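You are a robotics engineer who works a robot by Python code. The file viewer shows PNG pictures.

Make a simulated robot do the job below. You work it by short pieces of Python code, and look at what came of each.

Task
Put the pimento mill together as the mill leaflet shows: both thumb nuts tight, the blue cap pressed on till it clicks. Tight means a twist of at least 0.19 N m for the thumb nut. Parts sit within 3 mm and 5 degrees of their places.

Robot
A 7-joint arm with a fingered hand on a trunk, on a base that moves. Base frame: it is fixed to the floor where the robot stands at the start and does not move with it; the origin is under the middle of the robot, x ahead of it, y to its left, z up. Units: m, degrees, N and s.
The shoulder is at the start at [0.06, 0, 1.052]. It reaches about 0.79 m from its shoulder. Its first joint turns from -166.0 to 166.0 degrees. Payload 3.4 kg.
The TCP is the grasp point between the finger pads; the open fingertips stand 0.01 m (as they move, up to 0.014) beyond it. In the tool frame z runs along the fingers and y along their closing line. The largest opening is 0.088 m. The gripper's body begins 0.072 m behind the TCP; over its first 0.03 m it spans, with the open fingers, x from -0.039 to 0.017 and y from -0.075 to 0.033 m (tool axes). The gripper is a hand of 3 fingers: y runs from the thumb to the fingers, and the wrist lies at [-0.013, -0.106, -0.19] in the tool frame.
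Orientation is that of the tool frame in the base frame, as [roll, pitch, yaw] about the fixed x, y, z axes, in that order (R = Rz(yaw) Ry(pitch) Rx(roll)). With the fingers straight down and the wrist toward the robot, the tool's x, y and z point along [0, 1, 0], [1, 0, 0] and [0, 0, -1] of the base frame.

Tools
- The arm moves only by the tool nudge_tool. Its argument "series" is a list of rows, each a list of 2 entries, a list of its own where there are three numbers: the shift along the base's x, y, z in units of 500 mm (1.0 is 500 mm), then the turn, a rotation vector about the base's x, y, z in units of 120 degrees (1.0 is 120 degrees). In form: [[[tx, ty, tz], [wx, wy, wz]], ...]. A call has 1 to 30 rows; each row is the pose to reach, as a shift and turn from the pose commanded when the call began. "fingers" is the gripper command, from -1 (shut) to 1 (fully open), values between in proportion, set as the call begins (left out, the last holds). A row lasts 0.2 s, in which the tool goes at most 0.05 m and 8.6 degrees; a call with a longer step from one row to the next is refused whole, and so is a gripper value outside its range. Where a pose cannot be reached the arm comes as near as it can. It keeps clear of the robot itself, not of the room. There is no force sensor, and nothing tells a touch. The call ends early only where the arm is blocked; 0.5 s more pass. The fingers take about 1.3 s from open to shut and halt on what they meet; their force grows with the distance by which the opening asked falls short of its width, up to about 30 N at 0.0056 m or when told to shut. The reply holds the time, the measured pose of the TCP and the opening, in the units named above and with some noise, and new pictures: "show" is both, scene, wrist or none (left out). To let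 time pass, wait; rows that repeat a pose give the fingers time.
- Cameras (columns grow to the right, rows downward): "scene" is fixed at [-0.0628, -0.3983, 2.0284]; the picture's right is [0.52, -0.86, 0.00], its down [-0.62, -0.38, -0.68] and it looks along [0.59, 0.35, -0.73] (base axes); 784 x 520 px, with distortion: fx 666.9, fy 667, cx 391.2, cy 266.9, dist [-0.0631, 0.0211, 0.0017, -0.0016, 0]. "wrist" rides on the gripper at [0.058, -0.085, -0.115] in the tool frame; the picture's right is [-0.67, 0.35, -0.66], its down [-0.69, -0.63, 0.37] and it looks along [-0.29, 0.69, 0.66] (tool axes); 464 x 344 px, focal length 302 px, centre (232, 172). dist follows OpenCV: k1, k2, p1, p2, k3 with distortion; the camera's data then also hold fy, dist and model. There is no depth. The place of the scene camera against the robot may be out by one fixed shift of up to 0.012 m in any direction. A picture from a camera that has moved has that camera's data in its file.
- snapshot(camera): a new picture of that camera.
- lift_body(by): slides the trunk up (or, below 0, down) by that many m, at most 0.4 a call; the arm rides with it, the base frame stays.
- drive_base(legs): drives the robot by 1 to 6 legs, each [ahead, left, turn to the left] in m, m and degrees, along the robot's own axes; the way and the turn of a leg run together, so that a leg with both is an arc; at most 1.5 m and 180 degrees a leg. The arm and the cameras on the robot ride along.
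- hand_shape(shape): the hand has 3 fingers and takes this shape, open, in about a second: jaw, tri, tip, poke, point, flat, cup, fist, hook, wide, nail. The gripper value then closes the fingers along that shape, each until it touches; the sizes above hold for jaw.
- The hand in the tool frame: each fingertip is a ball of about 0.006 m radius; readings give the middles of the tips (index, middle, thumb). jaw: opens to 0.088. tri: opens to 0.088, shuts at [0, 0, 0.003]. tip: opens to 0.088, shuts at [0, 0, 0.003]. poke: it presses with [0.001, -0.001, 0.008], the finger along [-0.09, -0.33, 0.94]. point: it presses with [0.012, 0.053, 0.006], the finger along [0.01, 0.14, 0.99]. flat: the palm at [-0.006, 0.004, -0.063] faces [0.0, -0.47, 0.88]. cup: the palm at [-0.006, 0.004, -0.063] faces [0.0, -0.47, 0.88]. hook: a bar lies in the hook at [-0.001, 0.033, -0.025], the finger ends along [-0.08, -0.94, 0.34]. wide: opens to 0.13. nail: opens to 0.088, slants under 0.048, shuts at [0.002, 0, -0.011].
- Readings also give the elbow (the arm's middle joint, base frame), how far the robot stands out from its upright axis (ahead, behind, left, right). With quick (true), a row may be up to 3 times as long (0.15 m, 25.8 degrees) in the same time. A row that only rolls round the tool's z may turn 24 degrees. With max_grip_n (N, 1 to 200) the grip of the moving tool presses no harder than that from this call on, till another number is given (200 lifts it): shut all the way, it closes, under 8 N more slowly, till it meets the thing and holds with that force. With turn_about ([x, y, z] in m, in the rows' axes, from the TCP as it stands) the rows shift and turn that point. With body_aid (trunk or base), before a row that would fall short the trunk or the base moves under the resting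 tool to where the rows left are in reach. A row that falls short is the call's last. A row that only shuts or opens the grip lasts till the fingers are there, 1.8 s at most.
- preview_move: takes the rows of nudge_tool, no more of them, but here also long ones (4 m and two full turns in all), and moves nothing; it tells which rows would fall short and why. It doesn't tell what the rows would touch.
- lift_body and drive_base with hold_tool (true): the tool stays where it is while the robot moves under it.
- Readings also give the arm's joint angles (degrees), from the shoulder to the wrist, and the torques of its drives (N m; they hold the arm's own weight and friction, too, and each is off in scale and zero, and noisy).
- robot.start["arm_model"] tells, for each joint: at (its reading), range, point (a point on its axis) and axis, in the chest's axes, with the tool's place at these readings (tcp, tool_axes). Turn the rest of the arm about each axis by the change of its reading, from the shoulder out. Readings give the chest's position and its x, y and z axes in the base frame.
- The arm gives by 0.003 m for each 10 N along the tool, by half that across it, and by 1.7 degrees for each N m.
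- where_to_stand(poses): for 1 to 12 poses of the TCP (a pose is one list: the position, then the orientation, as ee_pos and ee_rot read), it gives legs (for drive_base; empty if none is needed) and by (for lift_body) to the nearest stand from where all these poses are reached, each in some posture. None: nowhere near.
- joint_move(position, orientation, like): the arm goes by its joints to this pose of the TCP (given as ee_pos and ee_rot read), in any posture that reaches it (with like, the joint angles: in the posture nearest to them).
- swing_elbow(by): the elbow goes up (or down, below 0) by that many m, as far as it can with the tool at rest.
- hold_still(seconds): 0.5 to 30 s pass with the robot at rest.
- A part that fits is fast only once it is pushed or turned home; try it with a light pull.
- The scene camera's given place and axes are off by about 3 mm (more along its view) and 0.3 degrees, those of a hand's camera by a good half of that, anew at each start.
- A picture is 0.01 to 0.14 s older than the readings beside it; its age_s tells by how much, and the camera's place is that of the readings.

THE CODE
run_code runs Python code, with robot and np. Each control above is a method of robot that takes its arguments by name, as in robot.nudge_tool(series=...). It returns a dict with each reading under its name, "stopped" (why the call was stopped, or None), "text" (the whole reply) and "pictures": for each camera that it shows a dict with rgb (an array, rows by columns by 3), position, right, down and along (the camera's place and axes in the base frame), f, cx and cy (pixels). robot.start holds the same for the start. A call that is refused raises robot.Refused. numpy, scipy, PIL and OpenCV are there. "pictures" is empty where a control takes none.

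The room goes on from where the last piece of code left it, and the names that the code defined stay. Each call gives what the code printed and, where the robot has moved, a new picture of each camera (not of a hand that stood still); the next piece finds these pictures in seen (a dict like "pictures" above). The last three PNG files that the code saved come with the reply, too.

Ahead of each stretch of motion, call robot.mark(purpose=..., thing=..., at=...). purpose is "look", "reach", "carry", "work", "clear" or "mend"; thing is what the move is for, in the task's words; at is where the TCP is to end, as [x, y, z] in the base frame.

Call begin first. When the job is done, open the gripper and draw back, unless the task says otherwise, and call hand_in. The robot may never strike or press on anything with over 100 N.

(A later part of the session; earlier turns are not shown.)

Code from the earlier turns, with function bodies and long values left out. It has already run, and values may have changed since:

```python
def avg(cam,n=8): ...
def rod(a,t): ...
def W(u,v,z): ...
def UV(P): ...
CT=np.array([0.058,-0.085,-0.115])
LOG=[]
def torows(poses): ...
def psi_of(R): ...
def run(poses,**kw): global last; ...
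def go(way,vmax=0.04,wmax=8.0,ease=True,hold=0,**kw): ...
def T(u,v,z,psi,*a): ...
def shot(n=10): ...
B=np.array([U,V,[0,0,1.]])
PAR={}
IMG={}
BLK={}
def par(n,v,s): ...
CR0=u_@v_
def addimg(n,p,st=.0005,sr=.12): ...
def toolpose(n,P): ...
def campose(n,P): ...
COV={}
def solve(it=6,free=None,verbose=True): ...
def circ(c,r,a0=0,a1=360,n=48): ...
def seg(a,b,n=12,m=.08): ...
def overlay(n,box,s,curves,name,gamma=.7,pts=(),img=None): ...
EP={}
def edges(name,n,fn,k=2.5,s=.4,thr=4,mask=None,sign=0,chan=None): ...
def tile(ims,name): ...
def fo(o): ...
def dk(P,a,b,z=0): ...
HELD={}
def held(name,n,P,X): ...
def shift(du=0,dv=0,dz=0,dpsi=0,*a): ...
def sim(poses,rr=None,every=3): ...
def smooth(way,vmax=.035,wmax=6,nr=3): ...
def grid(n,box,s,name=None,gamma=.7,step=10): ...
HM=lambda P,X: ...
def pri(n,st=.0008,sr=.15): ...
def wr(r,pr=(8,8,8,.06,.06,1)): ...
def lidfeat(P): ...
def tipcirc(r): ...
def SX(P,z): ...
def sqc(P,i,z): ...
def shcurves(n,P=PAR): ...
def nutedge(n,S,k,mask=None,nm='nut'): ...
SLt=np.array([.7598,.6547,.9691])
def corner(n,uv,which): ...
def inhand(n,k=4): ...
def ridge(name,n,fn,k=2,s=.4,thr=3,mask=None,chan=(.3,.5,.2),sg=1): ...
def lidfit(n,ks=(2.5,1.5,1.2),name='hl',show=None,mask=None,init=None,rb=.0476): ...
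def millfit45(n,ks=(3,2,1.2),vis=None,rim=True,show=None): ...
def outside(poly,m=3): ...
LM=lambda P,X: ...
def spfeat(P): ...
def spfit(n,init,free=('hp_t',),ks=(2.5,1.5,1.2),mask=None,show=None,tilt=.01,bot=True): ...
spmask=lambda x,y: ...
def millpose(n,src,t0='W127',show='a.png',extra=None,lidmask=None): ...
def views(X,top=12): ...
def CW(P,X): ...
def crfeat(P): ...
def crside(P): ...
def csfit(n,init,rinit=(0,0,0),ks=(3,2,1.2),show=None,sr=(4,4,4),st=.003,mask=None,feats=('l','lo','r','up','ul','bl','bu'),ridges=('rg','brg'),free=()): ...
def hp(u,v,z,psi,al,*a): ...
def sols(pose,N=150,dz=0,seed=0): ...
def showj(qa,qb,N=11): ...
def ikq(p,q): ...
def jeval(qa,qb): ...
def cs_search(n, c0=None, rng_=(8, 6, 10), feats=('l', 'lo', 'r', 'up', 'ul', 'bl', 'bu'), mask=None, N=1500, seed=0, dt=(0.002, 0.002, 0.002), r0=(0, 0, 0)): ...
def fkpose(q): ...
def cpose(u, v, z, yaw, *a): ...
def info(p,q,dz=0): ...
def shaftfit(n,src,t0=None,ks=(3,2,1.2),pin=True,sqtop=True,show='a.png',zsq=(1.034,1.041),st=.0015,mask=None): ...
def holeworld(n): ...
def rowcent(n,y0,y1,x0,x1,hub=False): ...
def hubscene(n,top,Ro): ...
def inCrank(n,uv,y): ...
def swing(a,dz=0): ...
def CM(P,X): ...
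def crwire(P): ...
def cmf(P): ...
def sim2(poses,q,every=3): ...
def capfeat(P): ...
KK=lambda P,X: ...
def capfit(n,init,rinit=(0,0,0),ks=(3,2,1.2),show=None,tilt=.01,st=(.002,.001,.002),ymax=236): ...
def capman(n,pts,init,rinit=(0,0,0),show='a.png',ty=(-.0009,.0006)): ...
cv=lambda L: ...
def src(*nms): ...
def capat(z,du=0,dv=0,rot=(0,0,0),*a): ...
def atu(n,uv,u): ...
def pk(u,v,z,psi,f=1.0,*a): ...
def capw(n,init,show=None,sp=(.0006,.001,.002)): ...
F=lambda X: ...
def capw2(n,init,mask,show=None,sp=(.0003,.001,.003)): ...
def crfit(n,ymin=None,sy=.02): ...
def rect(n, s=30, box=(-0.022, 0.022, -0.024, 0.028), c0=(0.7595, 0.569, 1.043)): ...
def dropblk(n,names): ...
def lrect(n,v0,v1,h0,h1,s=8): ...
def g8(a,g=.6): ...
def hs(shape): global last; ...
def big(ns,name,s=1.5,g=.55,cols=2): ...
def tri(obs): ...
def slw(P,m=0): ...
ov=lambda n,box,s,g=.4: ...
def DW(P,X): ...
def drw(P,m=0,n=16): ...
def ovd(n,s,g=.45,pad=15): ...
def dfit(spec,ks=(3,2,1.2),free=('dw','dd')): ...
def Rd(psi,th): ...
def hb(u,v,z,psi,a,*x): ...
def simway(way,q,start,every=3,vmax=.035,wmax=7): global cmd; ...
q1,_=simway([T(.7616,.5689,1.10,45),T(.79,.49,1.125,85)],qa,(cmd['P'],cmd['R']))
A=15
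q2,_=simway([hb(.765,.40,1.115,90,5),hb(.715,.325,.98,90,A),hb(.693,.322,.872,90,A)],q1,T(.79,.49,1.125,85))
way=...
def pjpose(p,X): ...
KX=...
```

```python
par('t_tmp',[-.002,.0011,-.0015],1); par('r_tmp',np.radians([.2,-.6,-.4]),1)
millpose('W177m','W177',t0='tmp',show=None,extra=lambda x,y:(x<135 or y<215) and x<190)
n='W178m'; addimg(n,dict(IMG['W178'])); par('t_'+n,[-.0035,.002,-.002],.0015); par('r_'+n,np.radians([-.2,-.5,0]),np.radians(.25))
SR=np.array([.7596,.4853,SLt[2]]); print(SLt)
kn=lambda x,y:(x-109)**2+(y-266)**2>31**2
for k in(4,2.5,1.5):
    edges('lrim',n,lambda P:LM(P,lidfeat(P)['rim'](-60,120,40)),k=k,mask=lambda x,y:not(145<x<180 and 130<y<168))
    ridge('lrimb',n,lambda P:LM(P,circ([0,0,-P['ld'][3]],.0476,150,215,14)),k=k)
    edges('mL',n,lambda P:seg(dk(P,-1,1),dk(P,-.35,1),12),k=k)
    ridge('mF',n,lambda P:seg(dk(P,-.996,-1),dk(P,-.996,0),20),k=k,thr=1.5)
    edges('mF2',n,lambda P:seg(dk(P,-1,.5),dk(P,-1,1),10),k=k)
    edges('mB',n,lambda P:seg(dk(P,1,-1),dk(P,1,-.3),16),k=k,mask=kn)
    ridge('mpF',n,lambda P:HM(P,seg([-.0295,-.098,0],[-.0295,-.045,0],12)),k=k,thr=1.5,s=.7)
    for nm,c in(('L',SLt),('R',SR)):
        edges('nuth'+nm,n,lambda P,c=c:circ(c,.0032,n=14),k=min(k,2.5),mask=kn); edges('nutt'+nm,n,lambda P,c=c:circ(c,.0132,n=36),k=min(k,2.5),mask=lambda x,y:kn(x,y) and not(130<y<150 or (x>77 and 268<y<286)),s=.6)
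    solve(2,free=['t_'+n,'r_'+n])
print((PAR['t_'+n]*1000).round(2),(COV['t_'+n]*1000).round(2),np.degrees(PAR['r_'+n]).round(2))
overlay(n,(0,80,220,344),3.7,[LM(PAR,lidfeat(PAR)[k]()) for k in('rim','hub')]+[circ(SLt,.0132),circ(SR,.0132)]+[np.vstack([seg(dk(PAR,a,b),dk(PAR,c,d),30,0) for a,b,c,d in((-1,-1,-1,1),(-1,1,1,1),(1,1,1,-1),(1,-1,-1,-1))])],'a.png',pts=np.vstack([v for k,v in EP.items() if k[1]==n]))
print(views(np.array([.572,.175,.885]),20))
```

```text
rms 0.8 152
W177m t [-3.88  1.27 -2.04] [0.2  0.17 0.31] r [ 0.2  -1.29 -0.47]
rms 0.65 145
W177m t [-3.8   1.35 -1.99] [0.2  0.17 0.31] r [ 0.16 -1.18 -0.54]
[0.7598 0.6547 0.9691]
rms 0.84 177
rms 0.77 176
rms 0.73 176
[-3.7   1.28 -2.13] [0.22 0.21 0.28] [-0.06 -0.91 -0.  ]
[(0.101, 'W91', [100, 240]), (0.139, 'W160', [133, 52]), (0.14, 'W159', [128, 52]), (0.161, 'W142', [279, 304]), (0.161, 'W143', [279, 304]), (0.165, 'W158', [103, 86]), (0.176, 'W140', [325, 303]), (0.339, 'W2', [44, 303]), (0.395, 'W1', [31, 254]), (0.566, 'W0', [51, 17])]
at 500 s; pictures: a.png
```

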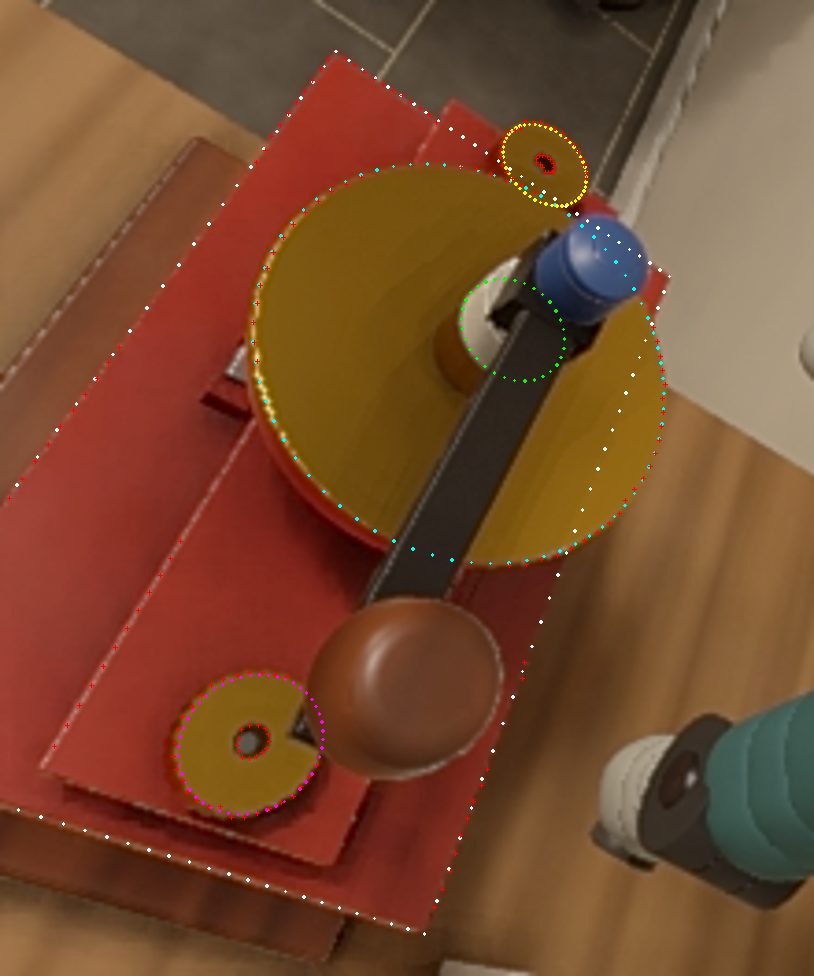

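```python
par('cq',[0.7595,0.5688,1.0432,1.57,-0.08,0.0],[.001,.001,.002,.05,.1,.1])
par('kn',[-.085,.024,.0125,.0135],[.004,.005,.002,.003])
def CQ(P,X,key='cq'):
    u,v,z,y,p,ro=P[key]; return np.atleast_2d(X)@(rod([0,0,1],y)@rod([0,1,0],p)@rod([1,0,0],ro)).T+[u,v,z]
def knsil(n,P,G,N=36):
    x,h,a,b=P['kn']; c0=G(P,[x,0,h])[0]; Am=(G(P,np.array([x,0,h])+np.diag([a,a,b]))-c0).T
    cam=np.linalg.solve(Am,campose(n,P)[0]-c0); D=np.linalg.norm(cam); e=cam/D; e1=np.cross(e,[1,0,0]); e1/=np.linalg.norm(e1); e2=np.cross(e,e1)
    t=np.linspace(0,2*np.pi,N,endpoint=False)[:,None]; return c0+(e/D+np.sqrt(1-1/D**2)*(np.cos(t)*e1+np.sin(t)*e2))@Am.T
a_,H_,h_,b_,t_,d_=PAR['cd']
def show_cr():
    tile([overlay('W178m',(70,130,190,300),5,[CQ(PAR,c) for c in crwire(PAR)]+[knsil('W178m',PAR,CQ)],None,gamma=.5,pts=np.vstack([v for k,v in EP.items() if k[1]=='W178m' and k[0][0]=='q']+[[[0,0]]])),overlay('W177m',(120,210,200,344),6,[CQ(PAR,c) for c in crwire(PAR)],None,gamma=.45,pts=np.vstack([v for k,v in EP.items() if k[1]=='W177m' and k[0][0]=='q']+[[[0,0]]]))],'a.png')
    overlay('S178',(340,170,395,220),16,[CQ(PAR,c) for c in crwire(PAR)]+[knsil('S178',PAR,CQ),LM(PAR,lidfeat(PAR)['rim']())],'b.png',gamma=.5)
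show_cr()
print(PAR['cr']); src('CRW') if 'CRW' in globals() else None
G0=lambda P,X:np.atleast_2d(X)@(rod([0,0,1],P['cr'][3])@rod([0,1,0],P['cr'][4])).T+P['cr'][:3]
tile([overlay('W2',(10,200,80,330),6,[G0(PAR,c) for c in crwire(PAR)]+[knsil('W2',PAR,G0)],None,gamma=.5),overlay('W1',(0,160,70,290),6,[G0(PAR,c) for c in crwire(PAR)]+[knsil('W1',PAR,G0)],None,gamma=.5),overlay('S132',(355,345,420,405),9,[G0(PAR,c) for c in crwire(PAR)]+[knsil('S132',PAR,G0)],None,gamma=.5)],'c.png')
```

```text
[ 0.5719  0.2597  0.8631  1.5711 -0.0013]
at 500 s; pictures: a.png, b.png, c.png
```

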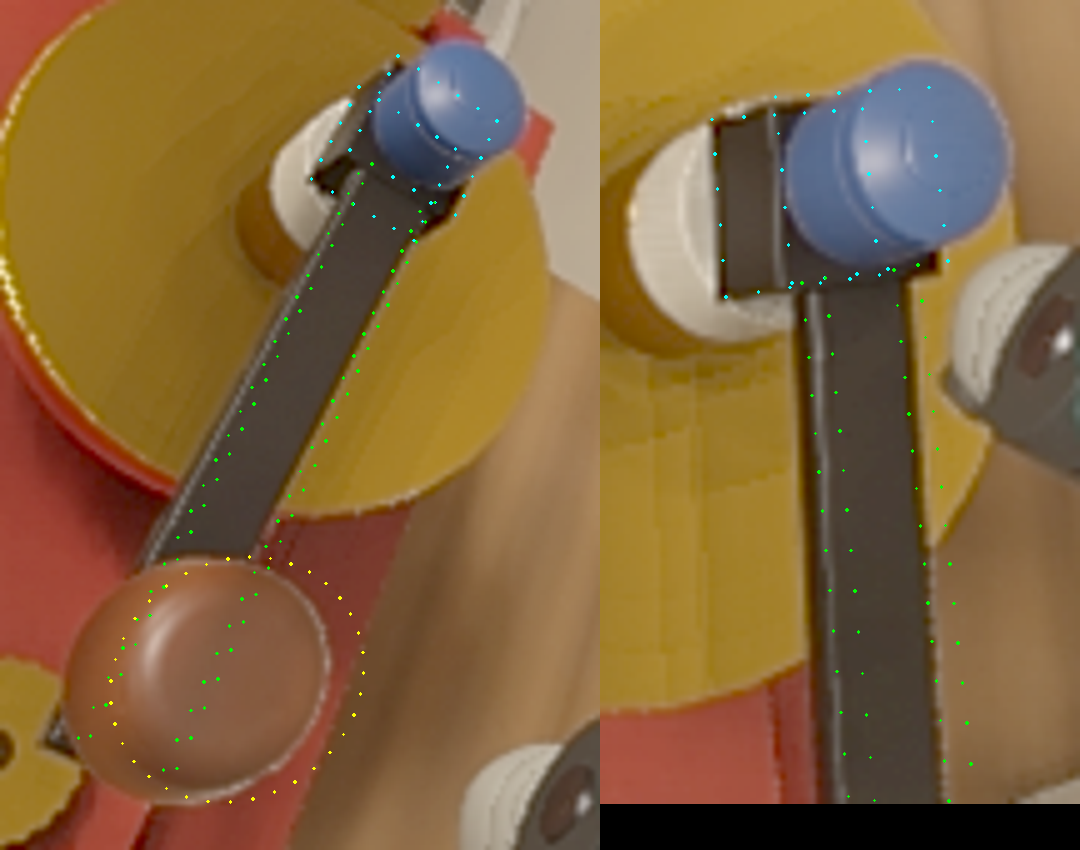

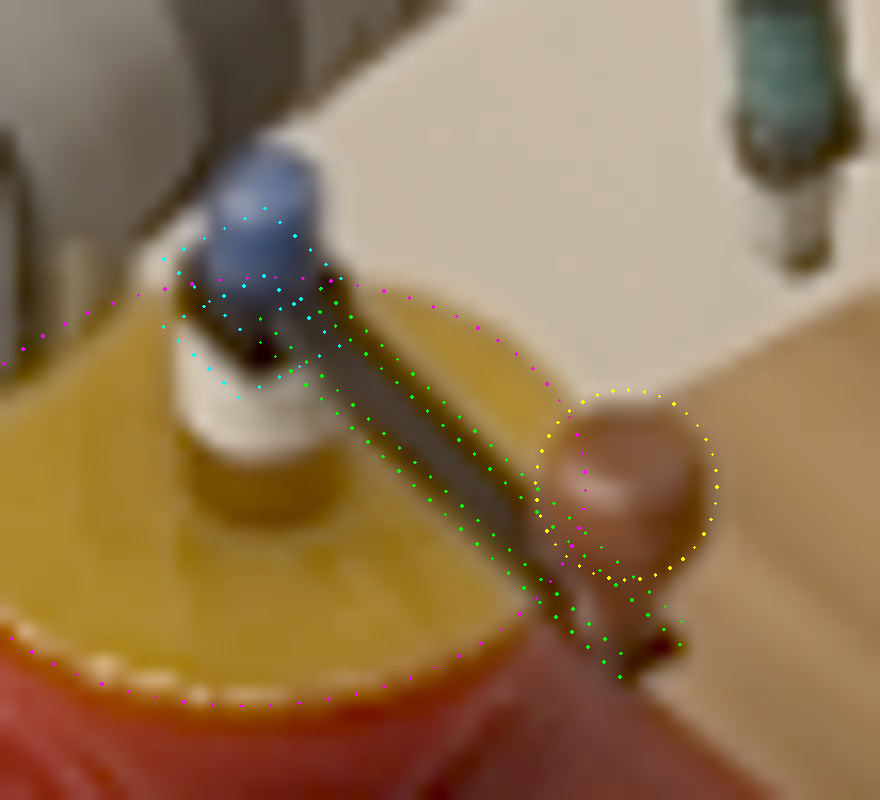

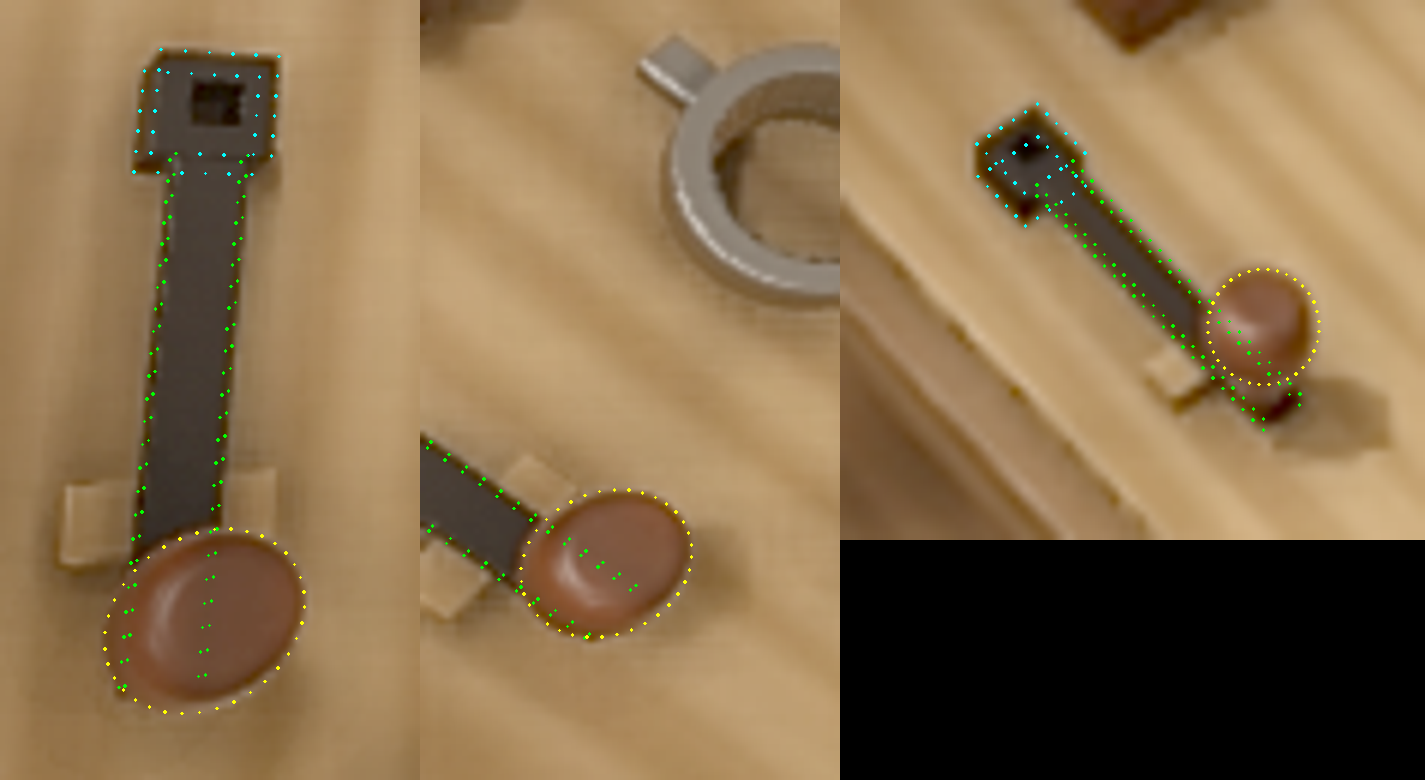

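```python
PAR['kn'][:]=[-.0845,.0235,.012,.013]
for k in(2,1.5,1.2):
    for n in('W2','W1','S132'): edges('qk0',n,lambda P,n=n:knsil(n,P,G0),k=k,s=.4,chan=(-.2,.6,.4) , mask=(lambda x,y:not(n=='W2' and y<298 and x<50) and not(n=='W1' and x<24) and not(n=='S132' and (x<398 or y>385))))
    solve(2,free=['kn'])
print((PAR['kn']*1000).round(2),(COV['kn']*1000).round(2))
for n in('W2','W1','S132'): dropblk(n,['qk0'])
par('kn',PAR['kn'],np.maximum(COV['kn'],.0004))
PAR['cq'][:]=[0.7595,0.5685,1.0432,1.545,-0.09,0.03]
for k in(4,2.5,1.5,1.2):
    n='W178m'
    edges('q1',n,lambda P:CQ(P,seg([-.02,b_,-t_],[-.062,b_,-t_],16,0)),k=k,sign=0)
    ridge('q1r',n,lambda P:CQ(P,seg([-.014,b_-.0002,-.0002],[-.066,b_-.0002,-.0002],16,0)),k=min(k,2),s=.5)
    edges('q2',n,lambda P:CQ(P,seg([-.02,-b_,0],[-.066,-b_,0],16,0)),k=k)
    edges('q3',n,lambda P:CQ(P,seg([a_,a_,-H_],[-a_,a_,-H_],8,.2)),k=min(k,2))
    edges('q4',n,lambda P:CQ(P,seg([-a_,-a_,-H_*.6],[-a_,-a_,0],4,.2)),k=min(k,2))
    edges('qk',n,lambda P:knsil('W178m',P,CQ),k=k,mask=lambda x,y:not(x<90 and y>255),s=.6)
    n='W177m'
    edges('q1',n,lambda P:CQ(P,seg([-.014,b_,-t_],[-.056,b_,-t_],16,0)),k=k)
    ridge('q1r',n,lambda P:CQ(P,seg([-.014,b_-.0002,-.0002],[-.056,b_-.0002,-.0002],16,0)),k=min(k,2),s=.5)
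    edges('q2',n,lambda P:CQ(P,seg([-.016,-b_,0],[-.056,-b_,0],16,0)),k=k)
    edges('q3',n,lambda P:CQ(P,seg([a_,a_,-H_],[-a_,a_,-H_],8,.15)),k=min(k,2))
    edges('q4',n,lambda P:CQ(P,seg([a_,a_,-H_],[a_,a_,0],6,.15)),k=min(k,2))
    edges('q6',n,lambda P:CQ(P,seg([-a_,a_,-H_],[-a_,a_,-H_*.3],4,.15)),k=min(k,2))
    ridge('q5',n,lambda P:CQ(P,seg([a_,a_-.0002,-.0002],[-a_,a_-.0002,-.0002],8,.15)),k=min(k,2))
    n='S178'
    edges('qk',n,lambda P:knsil('S178',P,CQ),k=min(k,1.5),mask=lambda x,y:y<198 or (x>382 and y<204),s=.4)
    edges('q1',n,lambda P:CQ(P,seg([-.03,b_,-t_],[-.07,b_,-t_],10,0)),k=min(k,1.2),s=.4)
    edges('q2',n,lambda P:CQ(P,seg([-.02,-b_,0],[-.06,-b_,0],10,0)),k=min(k,1.2),s=.4)
    solve(2,free=['cq','kn'])
    print(PAR['cq'][:3].round(4),np.degrees(PAR['cq'][3:]).round(2),np.degrees(COV['cq'][3:]).round(2),(PAR['kn']*1000).round(1))
show_cr()
```

```text
rms 0.72 68
rms 0.66 67
rms 0.64 67
[-84.81  22.35  12.15  17.74] [0.14 0.57 0.11 1.36]
rms 1.21 186
[0.7592 0.5681 1.0422] [88.71 -5.9  -1.33] [0.19 0.4  0.46] [-84.6  22.5  12.5  19. ]
rms 0.84 195
[0.7592 0.568  1.042 ] [88.79 -6.58 -1.7 ] [0.18 0.37 0.37] [-84.3  23.   12.8  20. ]
rms 0.74 191
[0.7593 0.568  1.042 ] [88.77 -6.66 -1.62] [0.18 0.37 0.37] [-84.3  23.   12.8  20. ]
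rms 0.73 191
[0.7592 0.568  1.042 ] [88.78 -6.67 -1.65] [0.18 0.37 0.37] [-84.3  23.   12.8  20. ]
at 500 s; pictures: a.png, b.png
```

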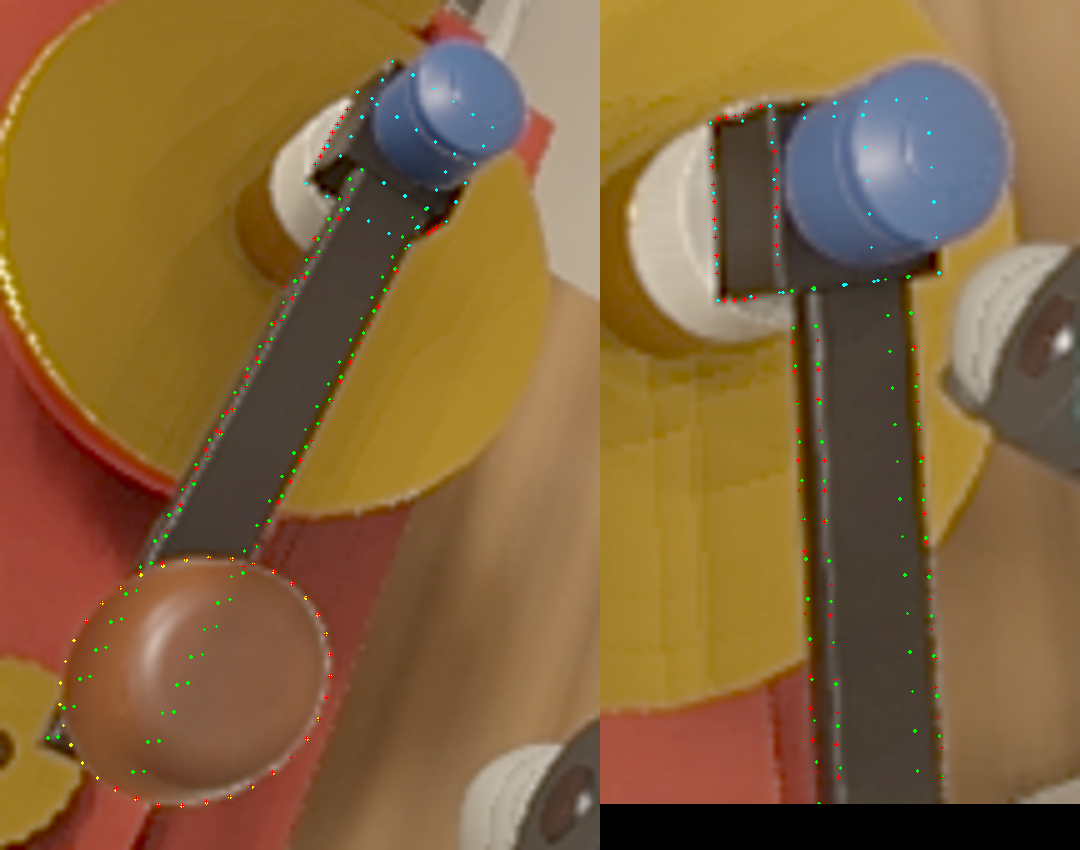

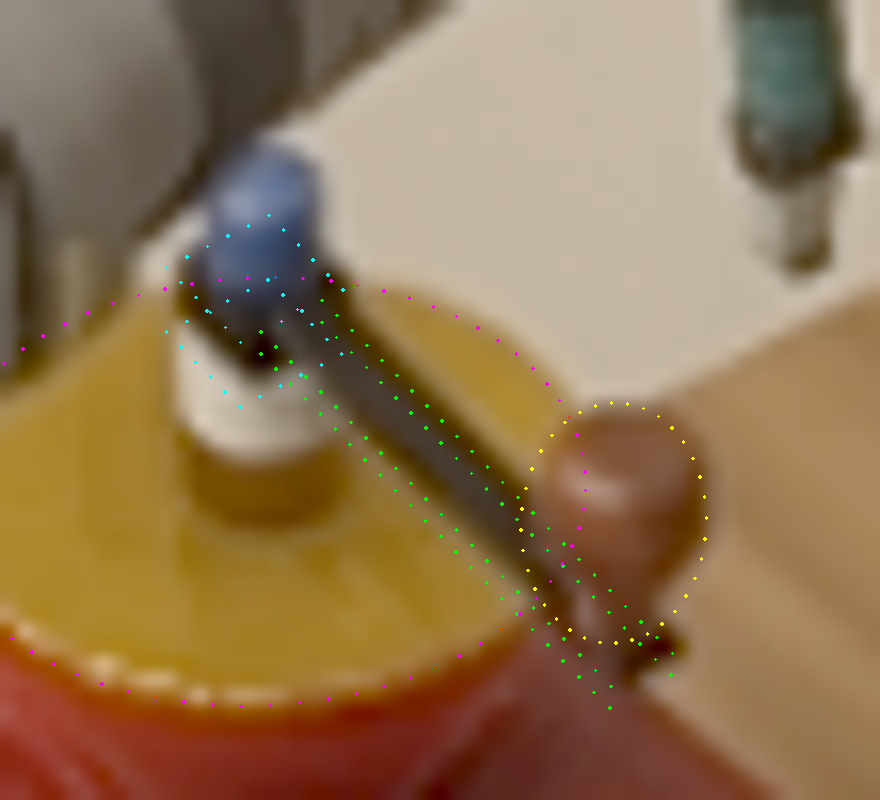

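```python
way=[hb(.765,.41,1.112,86,4),hb(.715,.335,1.0,90,13),hb(.6895,.3215,.925,90,A,.025)]
ps=smooth(way,vmax=.035,wmax=6); sim(ps)
robot.mark(purpose='reach',thing='drawer',at=[float(x) for x in W(.6885,.3217,.871)])
hs('wide')
r=run(ps,fingers=.115/.065-1); print(r['fingertips'])
addimg('W179',shot(8)); pri('W179')
overlay('W179',(0,0,464,344),2.5,[DW(PAR,np.vstack(list(drw(PAR).values())))],'a.png',gamma=.5)
```

```text
2 [ 29.  38.  39.  53.  14.  91. -78.] True elbow [0.472 0.35  1.241] wrist [0.778 0.342 1.301]
5 [ 37.  42.  37.  57.  13.  97. -90.] True elbow [0.47  0.319 1.228] wrist [0.778 0.269 1.248]
8 [ 43.  45.  35.  67.  10.  94. -99.] True elbow [0.465 0.295 1.216] wrist [0.766 0.226 1.165]
11 [  45.   47.   33.   75.    8.   88. -103.] True elbow [0.463 0.284 1.209] wrist [0.752 0.216 1.109]
12 [  46.   47.   33.   75.    8.   87. -104.] True elbow [0.464 0.283 1.208] wrist [0.751 0.216 1.105]
[[0.0044, 0.07, -0.0124], [-0.0095, 0.0694, -0.0099], [0.0006, -0.07, -0.0122]] 0.1291 500.9
t 504.6 cmd [0.6895 0.3215 0.925 ] psi 90.0 err mm [-1.5  1.5  0.2] deg [-0.  -0.1 -0.1] open 0.1156 
   q [45.3, 46.6, 32.4, 75.9, 8.4, 87.1, -103.8] tau [0.04, -12.07, 2.97, -3.43, 0.36, 0.21, 0.06] chest z 1.0511
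[[0.0049, 0.063, -0.0062], [-0.009, 0.0632, -0.005], [-0.0003, -0.0642, -0.0066]]
at 505 s; pictures: scene, wrist, a.png
```

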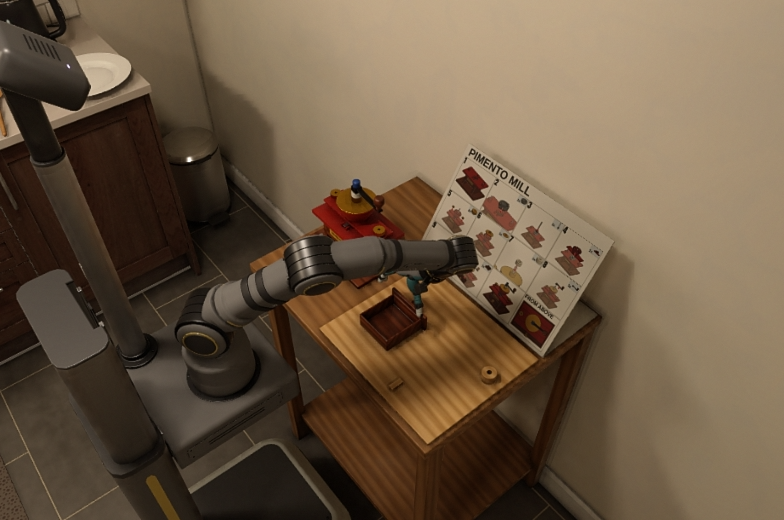

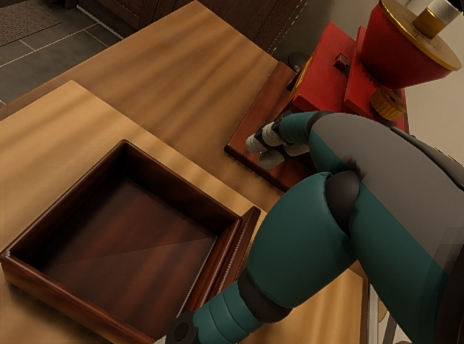

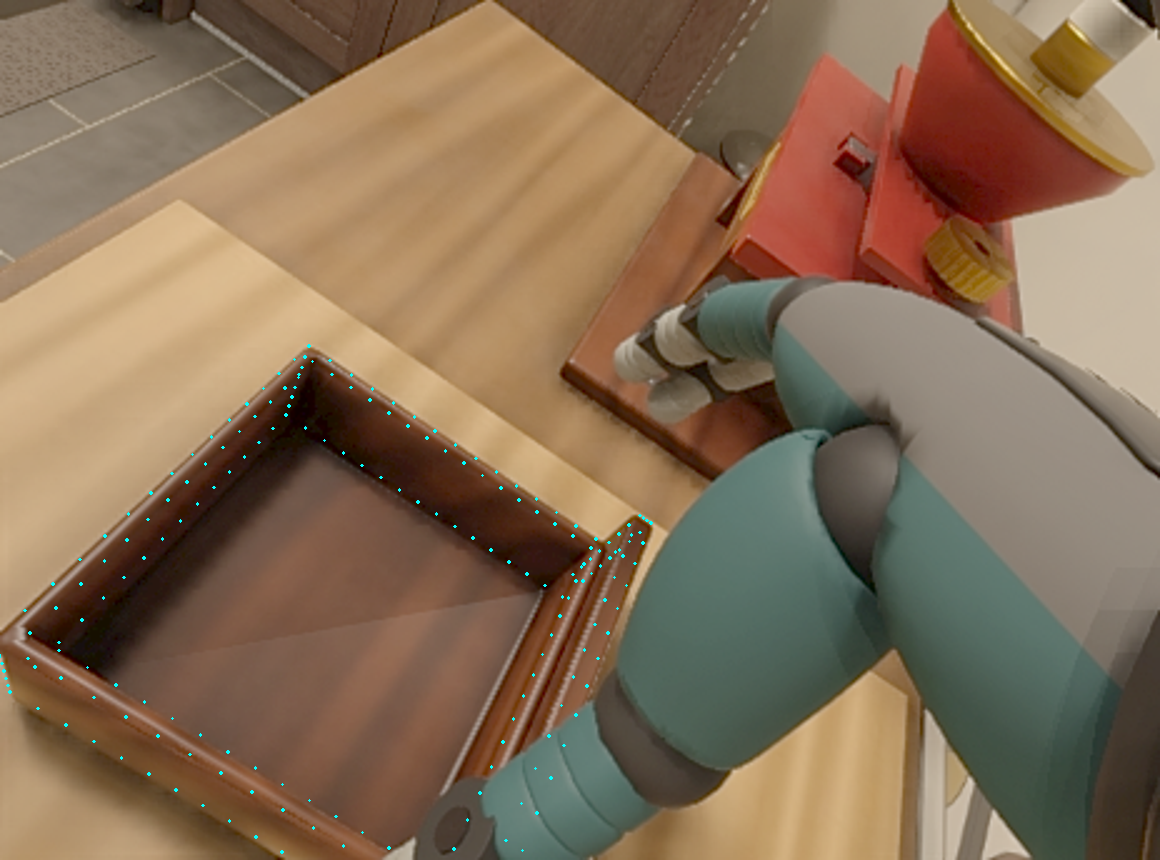

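```python
par('t_W179',[-.002,.001,-.001],.0012); par('r_W179',np.radians([0,-.3,-.1]),np.radians(.2))
n='W179'; mk=lambda x,y:not(x>150 and y>300) and not(x>245 and y>225)
for k in(4,2.5,1.5):
    for e in('boa','tob','bt','pvb','tia'): edges('d'+e,n,lambda P,e=e:DW(P,drw(P,.1)[e]),k=k,s=.6,thr=3,mask=mk)
    edges('dpto',n,lambda P:DW(P,drw(P,.03,40)['pto']),k=k,s=.6,mask=lambda x,y:y<224)
    edges('dfoot',n,lambda P:slw(P,.05)['foot']-[.001,0,0],k=k,s=1.5)
    solve(2,free=['t_W179','r_W179','dd','dw'])
print((PAR['t_'+n]*1000).round(1),np.degrees(PAR['r_'+n]).round(2),PAR['dw'].round(4),(PAR['dd']*1000).round(1))
overlay('W179',(0,110,290,344),4,[DW(PAR,np.vstack(list(drw(PAR).values())))],'a.png',gamma=.5,pts=np.vstack([v for k,v in EP.items() if k[1]==n]))
```

```text
rms 0.76 539
rms 0.71 539
rms 0.7 539
[-2.8  1.6 -1. ] [ 0.02 -0.38 -0.23] [0.7152 0.3219 0.8496 3.1421] [102.6  48.4  34.4   3.6   3.   58.1  42.9   6.9]
at 505 s; pictures: a.png
```

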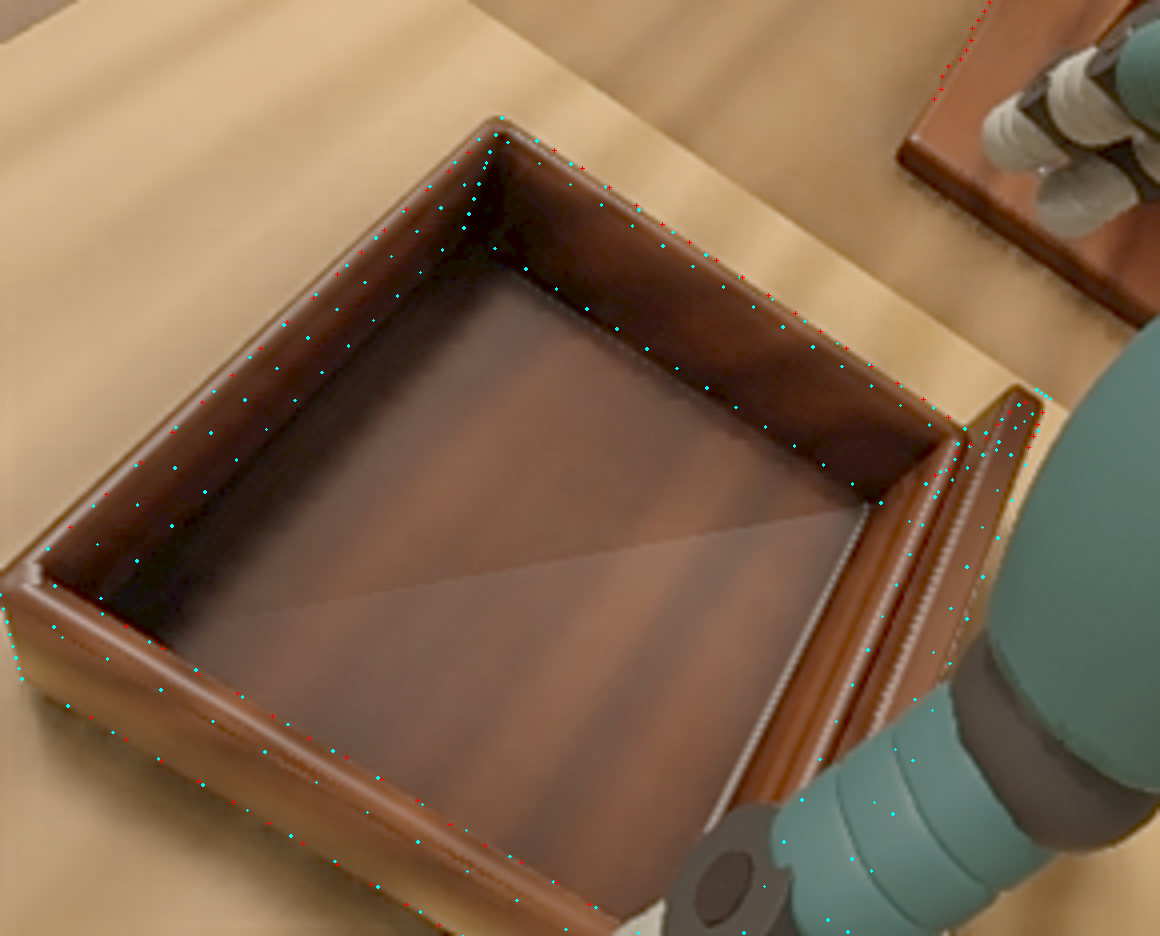

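```python
r=go([hb(.6893,.3207,.8725,90,A,.018)],fingers=.112/.065-1); print(r['fingertips']); wr(r)
addimg('W180',shot(6)); pri('W180'); par('t_W180',[-.0026,.0014,-.001],.001)
r=run([shift()],fingers=-1,max_grip_n=16); print(r['fingertips']); wr(r)
addimg('W181',shot(6)); pri('W181'); par('t_W181',[-.0026,.0014,-.001],.001)
X=DW(PAR,np.vstack(list(drw(PAR).values())))
tile([overlay(n,(0,60,330,344),2.2,[X],None,gamma=.5) for n in('W180','W181')],'a.png')
```

```text
t 505.9 cmd [0.6893 0.3207 0.8725] psi 90.0 err mm [-0.3  0.7 -0.5] deg [0.1  0.   0.07] open 0.112 
   q [44.5, 52.1, 30.7, 76.8, 6.6, 81.5, -106.3] tau [0.44, -12.62, 2.57, -3.23, 0.34, 0.21, 0.0] chest z 1.0511
[[0.0046, 0.0615, -0.0054], [-0.009, 0.0616, -0.0038], [0.0002, -0.0612, -0.0059]]
   applied F [ 0.7 -0.7  0.3] Mz -0.02 +- 0.06
t 507.1 cmd [0.6893 0.3207 0.8725] psi 90.0 err mm [-1.2  0.8  1.2] deg [ 0.1  -0.1  -0.03] open 0.0997 
   q [44.5, 52.0, 30.8, 76.8, 6.6, 81.5, -106.3] tau [-0.17, -11.82, 2.68, -3.19, 0.22, 0.31, 0.09] chest z 1.0512
[[0.0059, 0.0517, 0.0007], [-0.0091, 0.0513, 0.0022], [0.0003, -0.0585, -0.003]]
   applied F [-0.1 -0.3 -0.5] Mz -0.07 +- 0.06
at 507 s; pictures: scene, wrist, a.png
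```

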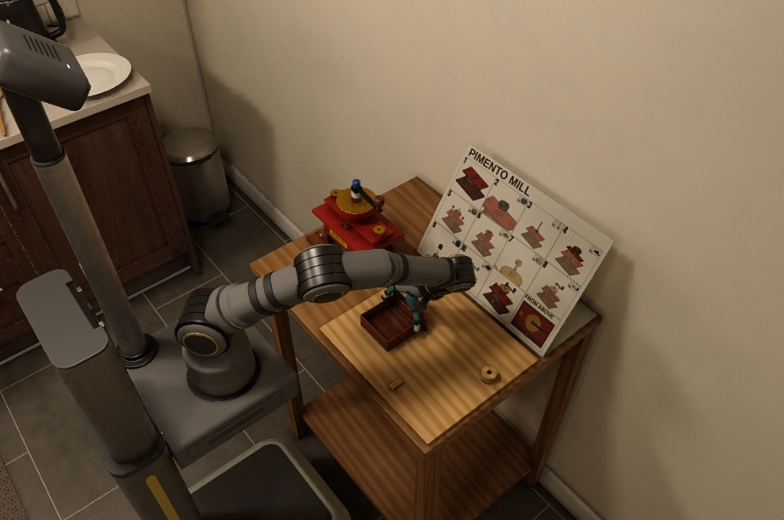

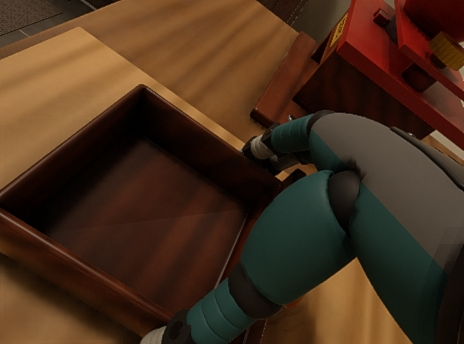

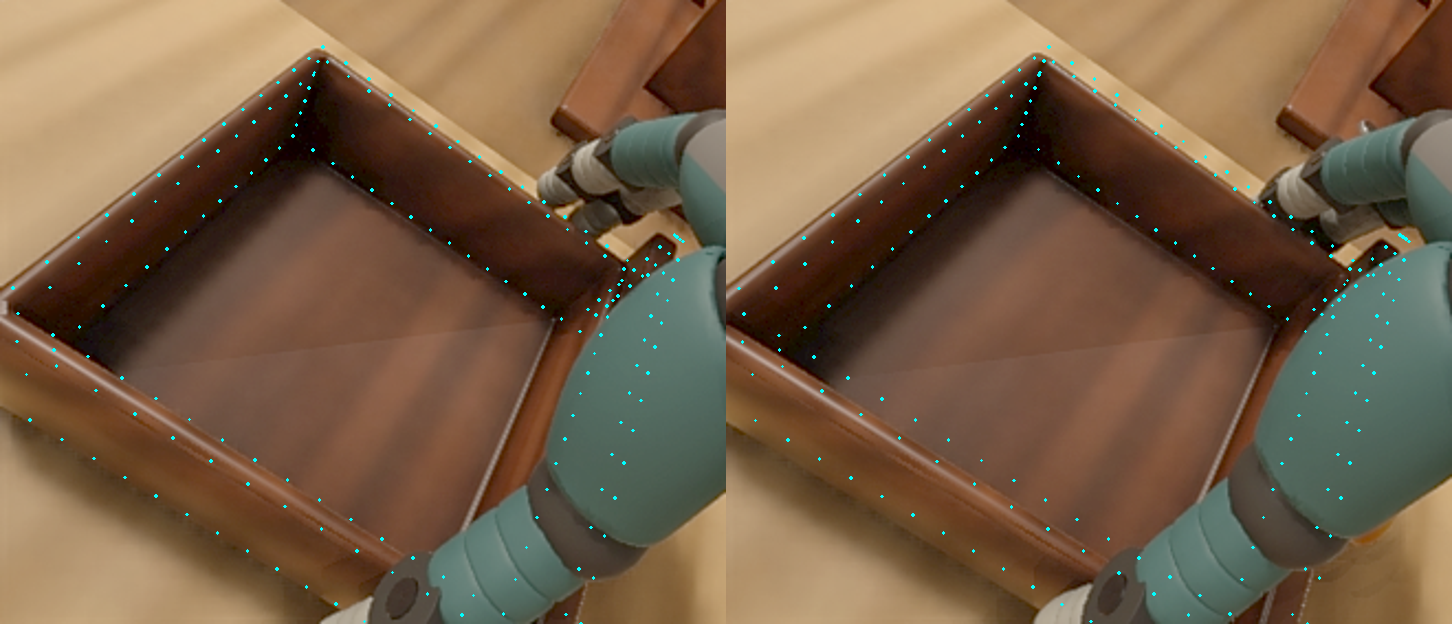

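```python
for n in('W179','W3','W2','W134','W5','S171'): dropblk(n,['d'+e for e in drw(PAR)]+['dfoot'])
par('dw',[0.7120,0.3218,0.850,np.pi],[1e-5,1e-5,1e-5,1e-5])
# lines: (kind, along axis, [two other coordinates], from, to)
DL=dict(far=('e',0,[-.0484,.0350],.012,.094),back=('e',1,[.0995,.0352],-.042,.042),near=('r',0,[.0470,.0355],.02,.094),nbot=('e',0,[.0484,.0006],.03,.094),
        fl=('r',1,[.004,.003],-.040,.025),backh=('r',1,[.097,.0355],-.040,.040),ffl=('e',0,[-.0453,.003],.008,.06))
for k,v in DL.items(): par('dl_'+k,v[2],.0012)
def dline(P,k,N=20):
    _,ax,_,a,b=DL[k]; p,z=P['dl_'+k]; s=np.linspace(a,b,N); return np.c_[s,np.full(N,p),np.full(N,z)] if ax==0 else np.c_[np.full(N,p),s,np.full(N,z)]
def dobs(n,G,k,mask=None,use=('far','back','near','nbot','fl')):
    for e in use:
        f=lambda P,e=e:G(P,dline(P,e))
        if DL[e][0]=='e': edges('dl'+e,n,f,k=k,s=.5,thr=2.5,mask=mask)
        else: ridge('dl'+e,n,f,k=k,s=.5,thr=1.2,mask=mask)
hm_=lambda x,y:not(x>140 and y>308) and not(x>228 and y>255) and not(x>238 and 135<y<185)
par('t_W179',[-.0028,.0016,-.001],.0005); par('t_W180',[-.0022,.0010,-.001],.0007); par('r_W180',np.radians([0,-.3,-.1]),np.radians(.2))
for k in(4,2.5,1.5):
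    for n in('W179','W180'): dobs(n,DW,k,hm_)
    solve(2,free=['t_W179','r_W179','t_W180','r_W180']+['dl_'+k for k in DL])
for k in DL: print(k,(PAR['dl_'+k]*1000).round(1),(COV['dl_'+k]*1000).round(1))
for n in('W179','W180'): print(n,(PAR['t_'+n]*1000).round(1),np.degrees(PAR['r_'+n]).round(2))
tile([overlay(n,(0,60,300,344),2.4,[DW(PAR,dline(PAR,e)) for e in('far','back','near','nbot','fl')],None,gamma=.5,pts=np.vstack([v for k,v in EP.items() if k[1]==n])) for n in('W179','W180')],'a.png')
way=[hb(.6893,.3207,.893,90,A,.015),hb(.72,.29,.905,45,A),hb(.745,.27,.905,0,A),hb(.745,.27,.905,-45,A),hb(.70,.30,.90,-85,A),hb(.655,.375,.895,-90,A),hb(.60,.44,.89,-90,A),hb(.595,.57,.885,-90,A)]
ps=smooth(way,vmax=.035,wmax=7.5); print(len(ps))
pv=robot.preview_move(series=torows(ps[1::2][:30])); print(pv['text'])
```

```text
rms 0.93 177
rms 0.39 183
rms 0.34 181
far [-49.4  32.5] [0.7 0.7]
back [98.4 37. ] [0.5 1. ]
near [47.1 35.1] [0.4 1. ]
nbot [49.1  1.2] [0.4 1.1]
fl [6.2 3.4] [0.5 1.1]
backh [97.  35.5] [1.2 1.2]
ffl [-45.3   3. ] [1.2 1.2]
W179 [-2.8  1.3 -0.8] [-0.06 -0.51 -0.09]
W180 [-1.9  1.6 -1.4] [ 0.08 -0.12  0.04]
37
every row is in reach
fingertips at the last pose, as now bent (base frame): [[0.736, 0.284, 0.887], [0.724, 0.289, 0.881], [0.767, 0.389, 0.888]]
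at 507 s; pictures: scene, wrist, a.png
```

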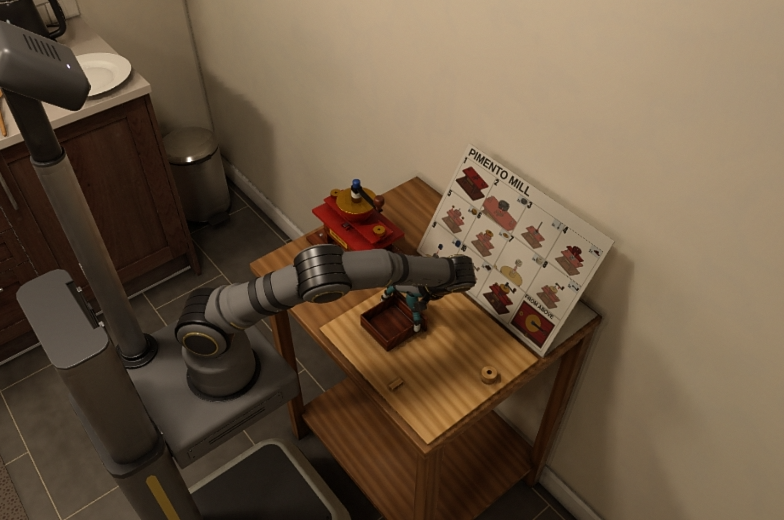

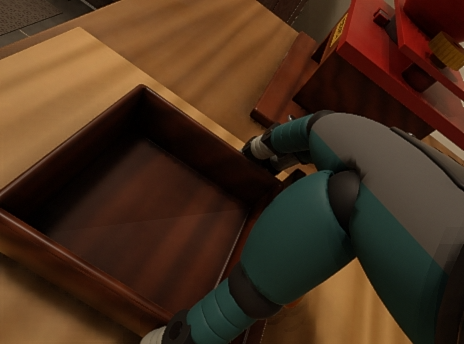

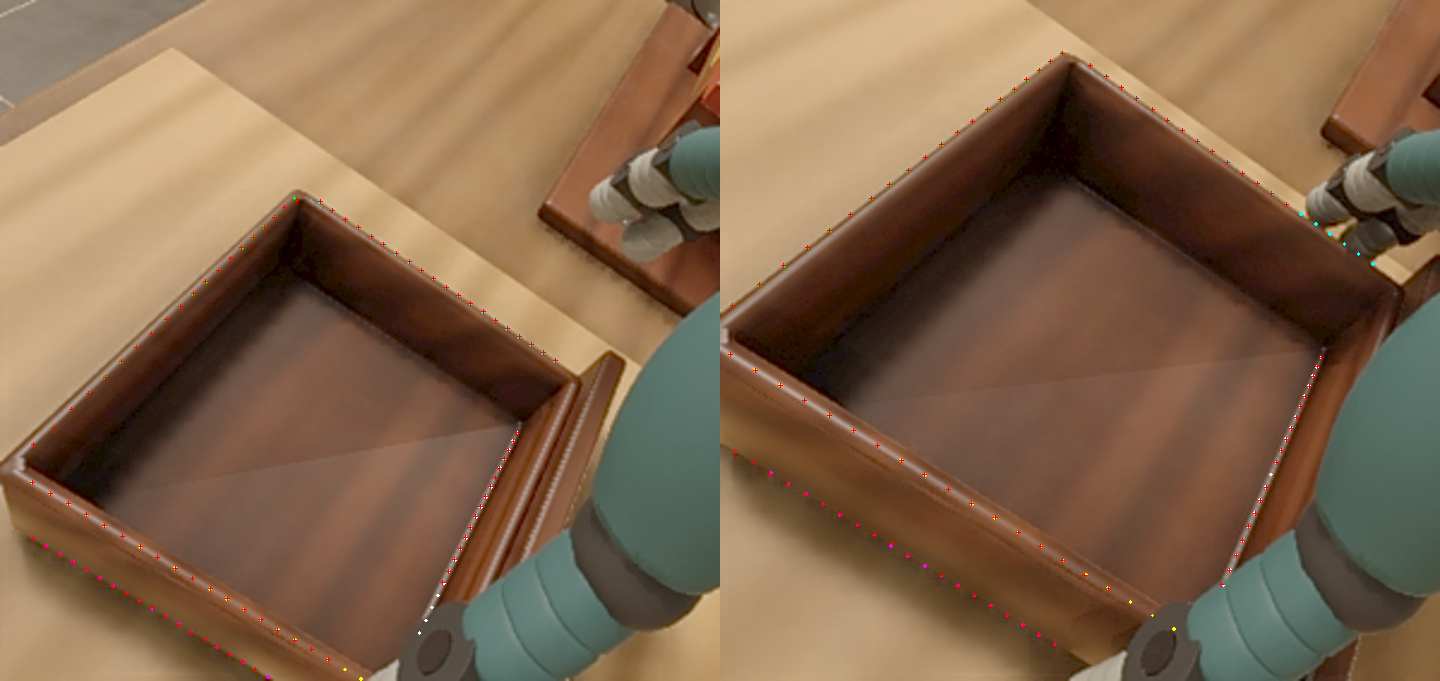

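```python
robot.mark(purpose='carry',thing='drawer',at=[float(x) for x in W(.686,.57,.876)])
t0_,R0_=toolpose('W180',PAR); HELD['hd2']=R0_.T@rod([0,0,1],np.pi); DT0=R0_.T@(PAR['dw'][:3]-t0_); print((DT0*1000).round(1))
def dhand(n,init=None,rinit=(0,0,0),ks=(6,4,2.5,1.5),use=('far','back','near','nbot','fl'),mask=hm_,show='a.png'):
    for k in [k for k in BLK if 'hd2_t' in BLK[k][1]]: BLK.pop(k); EP.pop(k,None)
    m=n+'h'; addimg(m,dict(IMG[n])); par('t_'+m,[0,0,0],1e-5); par('r_'+m,[0,0,0],1e-5)
    par('hd2_t',init,[.003,.003,.003]); par('hd2_r',rinit,np.radians(4)); G=lambda P,X:held('hd2',m,P,X)
    for k in ks: dobs(m,G,k,mask,use); solve(2,free=['hd2_t','hd2_r'],verbose=k==ks[-1])
    print('in tool',(PAR['hd2_t']*1000).round(1),(COV['hd2_t']*1000).round(1),'rot',np.degrees(PAR['hd2_r']).round(2),np.degrees(COV['hd2_r']).round(2))
    if show: overlay(m,(0,50,320,344),3.3,[G(PAR,dline(PAR,e)) for e in use],show,gamma=.5,pts=np.vstack([v for k,v in EP.items() if k[1]==m]))
dhand('W181',DT0+[0,-.003,0],show=None); D181=(PAR['hd2_t'].copy(),PAR['hd2_r'].copy())
r=go([hb(.6893,.3207,.897,90,A,.009)]); print(r['fingertips']); wr(r)
addimg('W182',shot(6)); pri('W182'); dhand('W182',*D181)
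```

```text
[-29.2  -0.6  14.1]
rms 0.26 83
in tool [-28.9  -2.9  14.5] [0.1 0.1 0.2] rot [-0.18 -0.33  0.21] [0.11 0.22 0.09]
t 508.4 cmd [0.6893 0.3207 0.897 ] psi 90.0 err mm [-1.1  0.6  0.3] deg [-0.  -0.2 -0.1] open 0.0951 
   q [45.0, 49.3, 31.5, 76.7, 7.5, 84.0, -105.3] tau [0.14, -12.22, 2.76, -3.89, 0.44, 0.45, 0.1] chest z 1.0511
[[0.0047, 0.0535, 0.0], [-0.0094, 0.0518, 0.0026], [0.0013, -0.0534, -0.0005]]
   applied F [ 0.3 -0.5  1.8] Mz -0.07 +- 0.06
rms 0.74 87
in tool [-28.9  -1.7  15.4] [0.1 0.1 0.2] rot [-0.37 -3.37  1.4 ] [0.11 0.27 0.1 ]
at 508 s; pictures: scene, wrist, a.png
```

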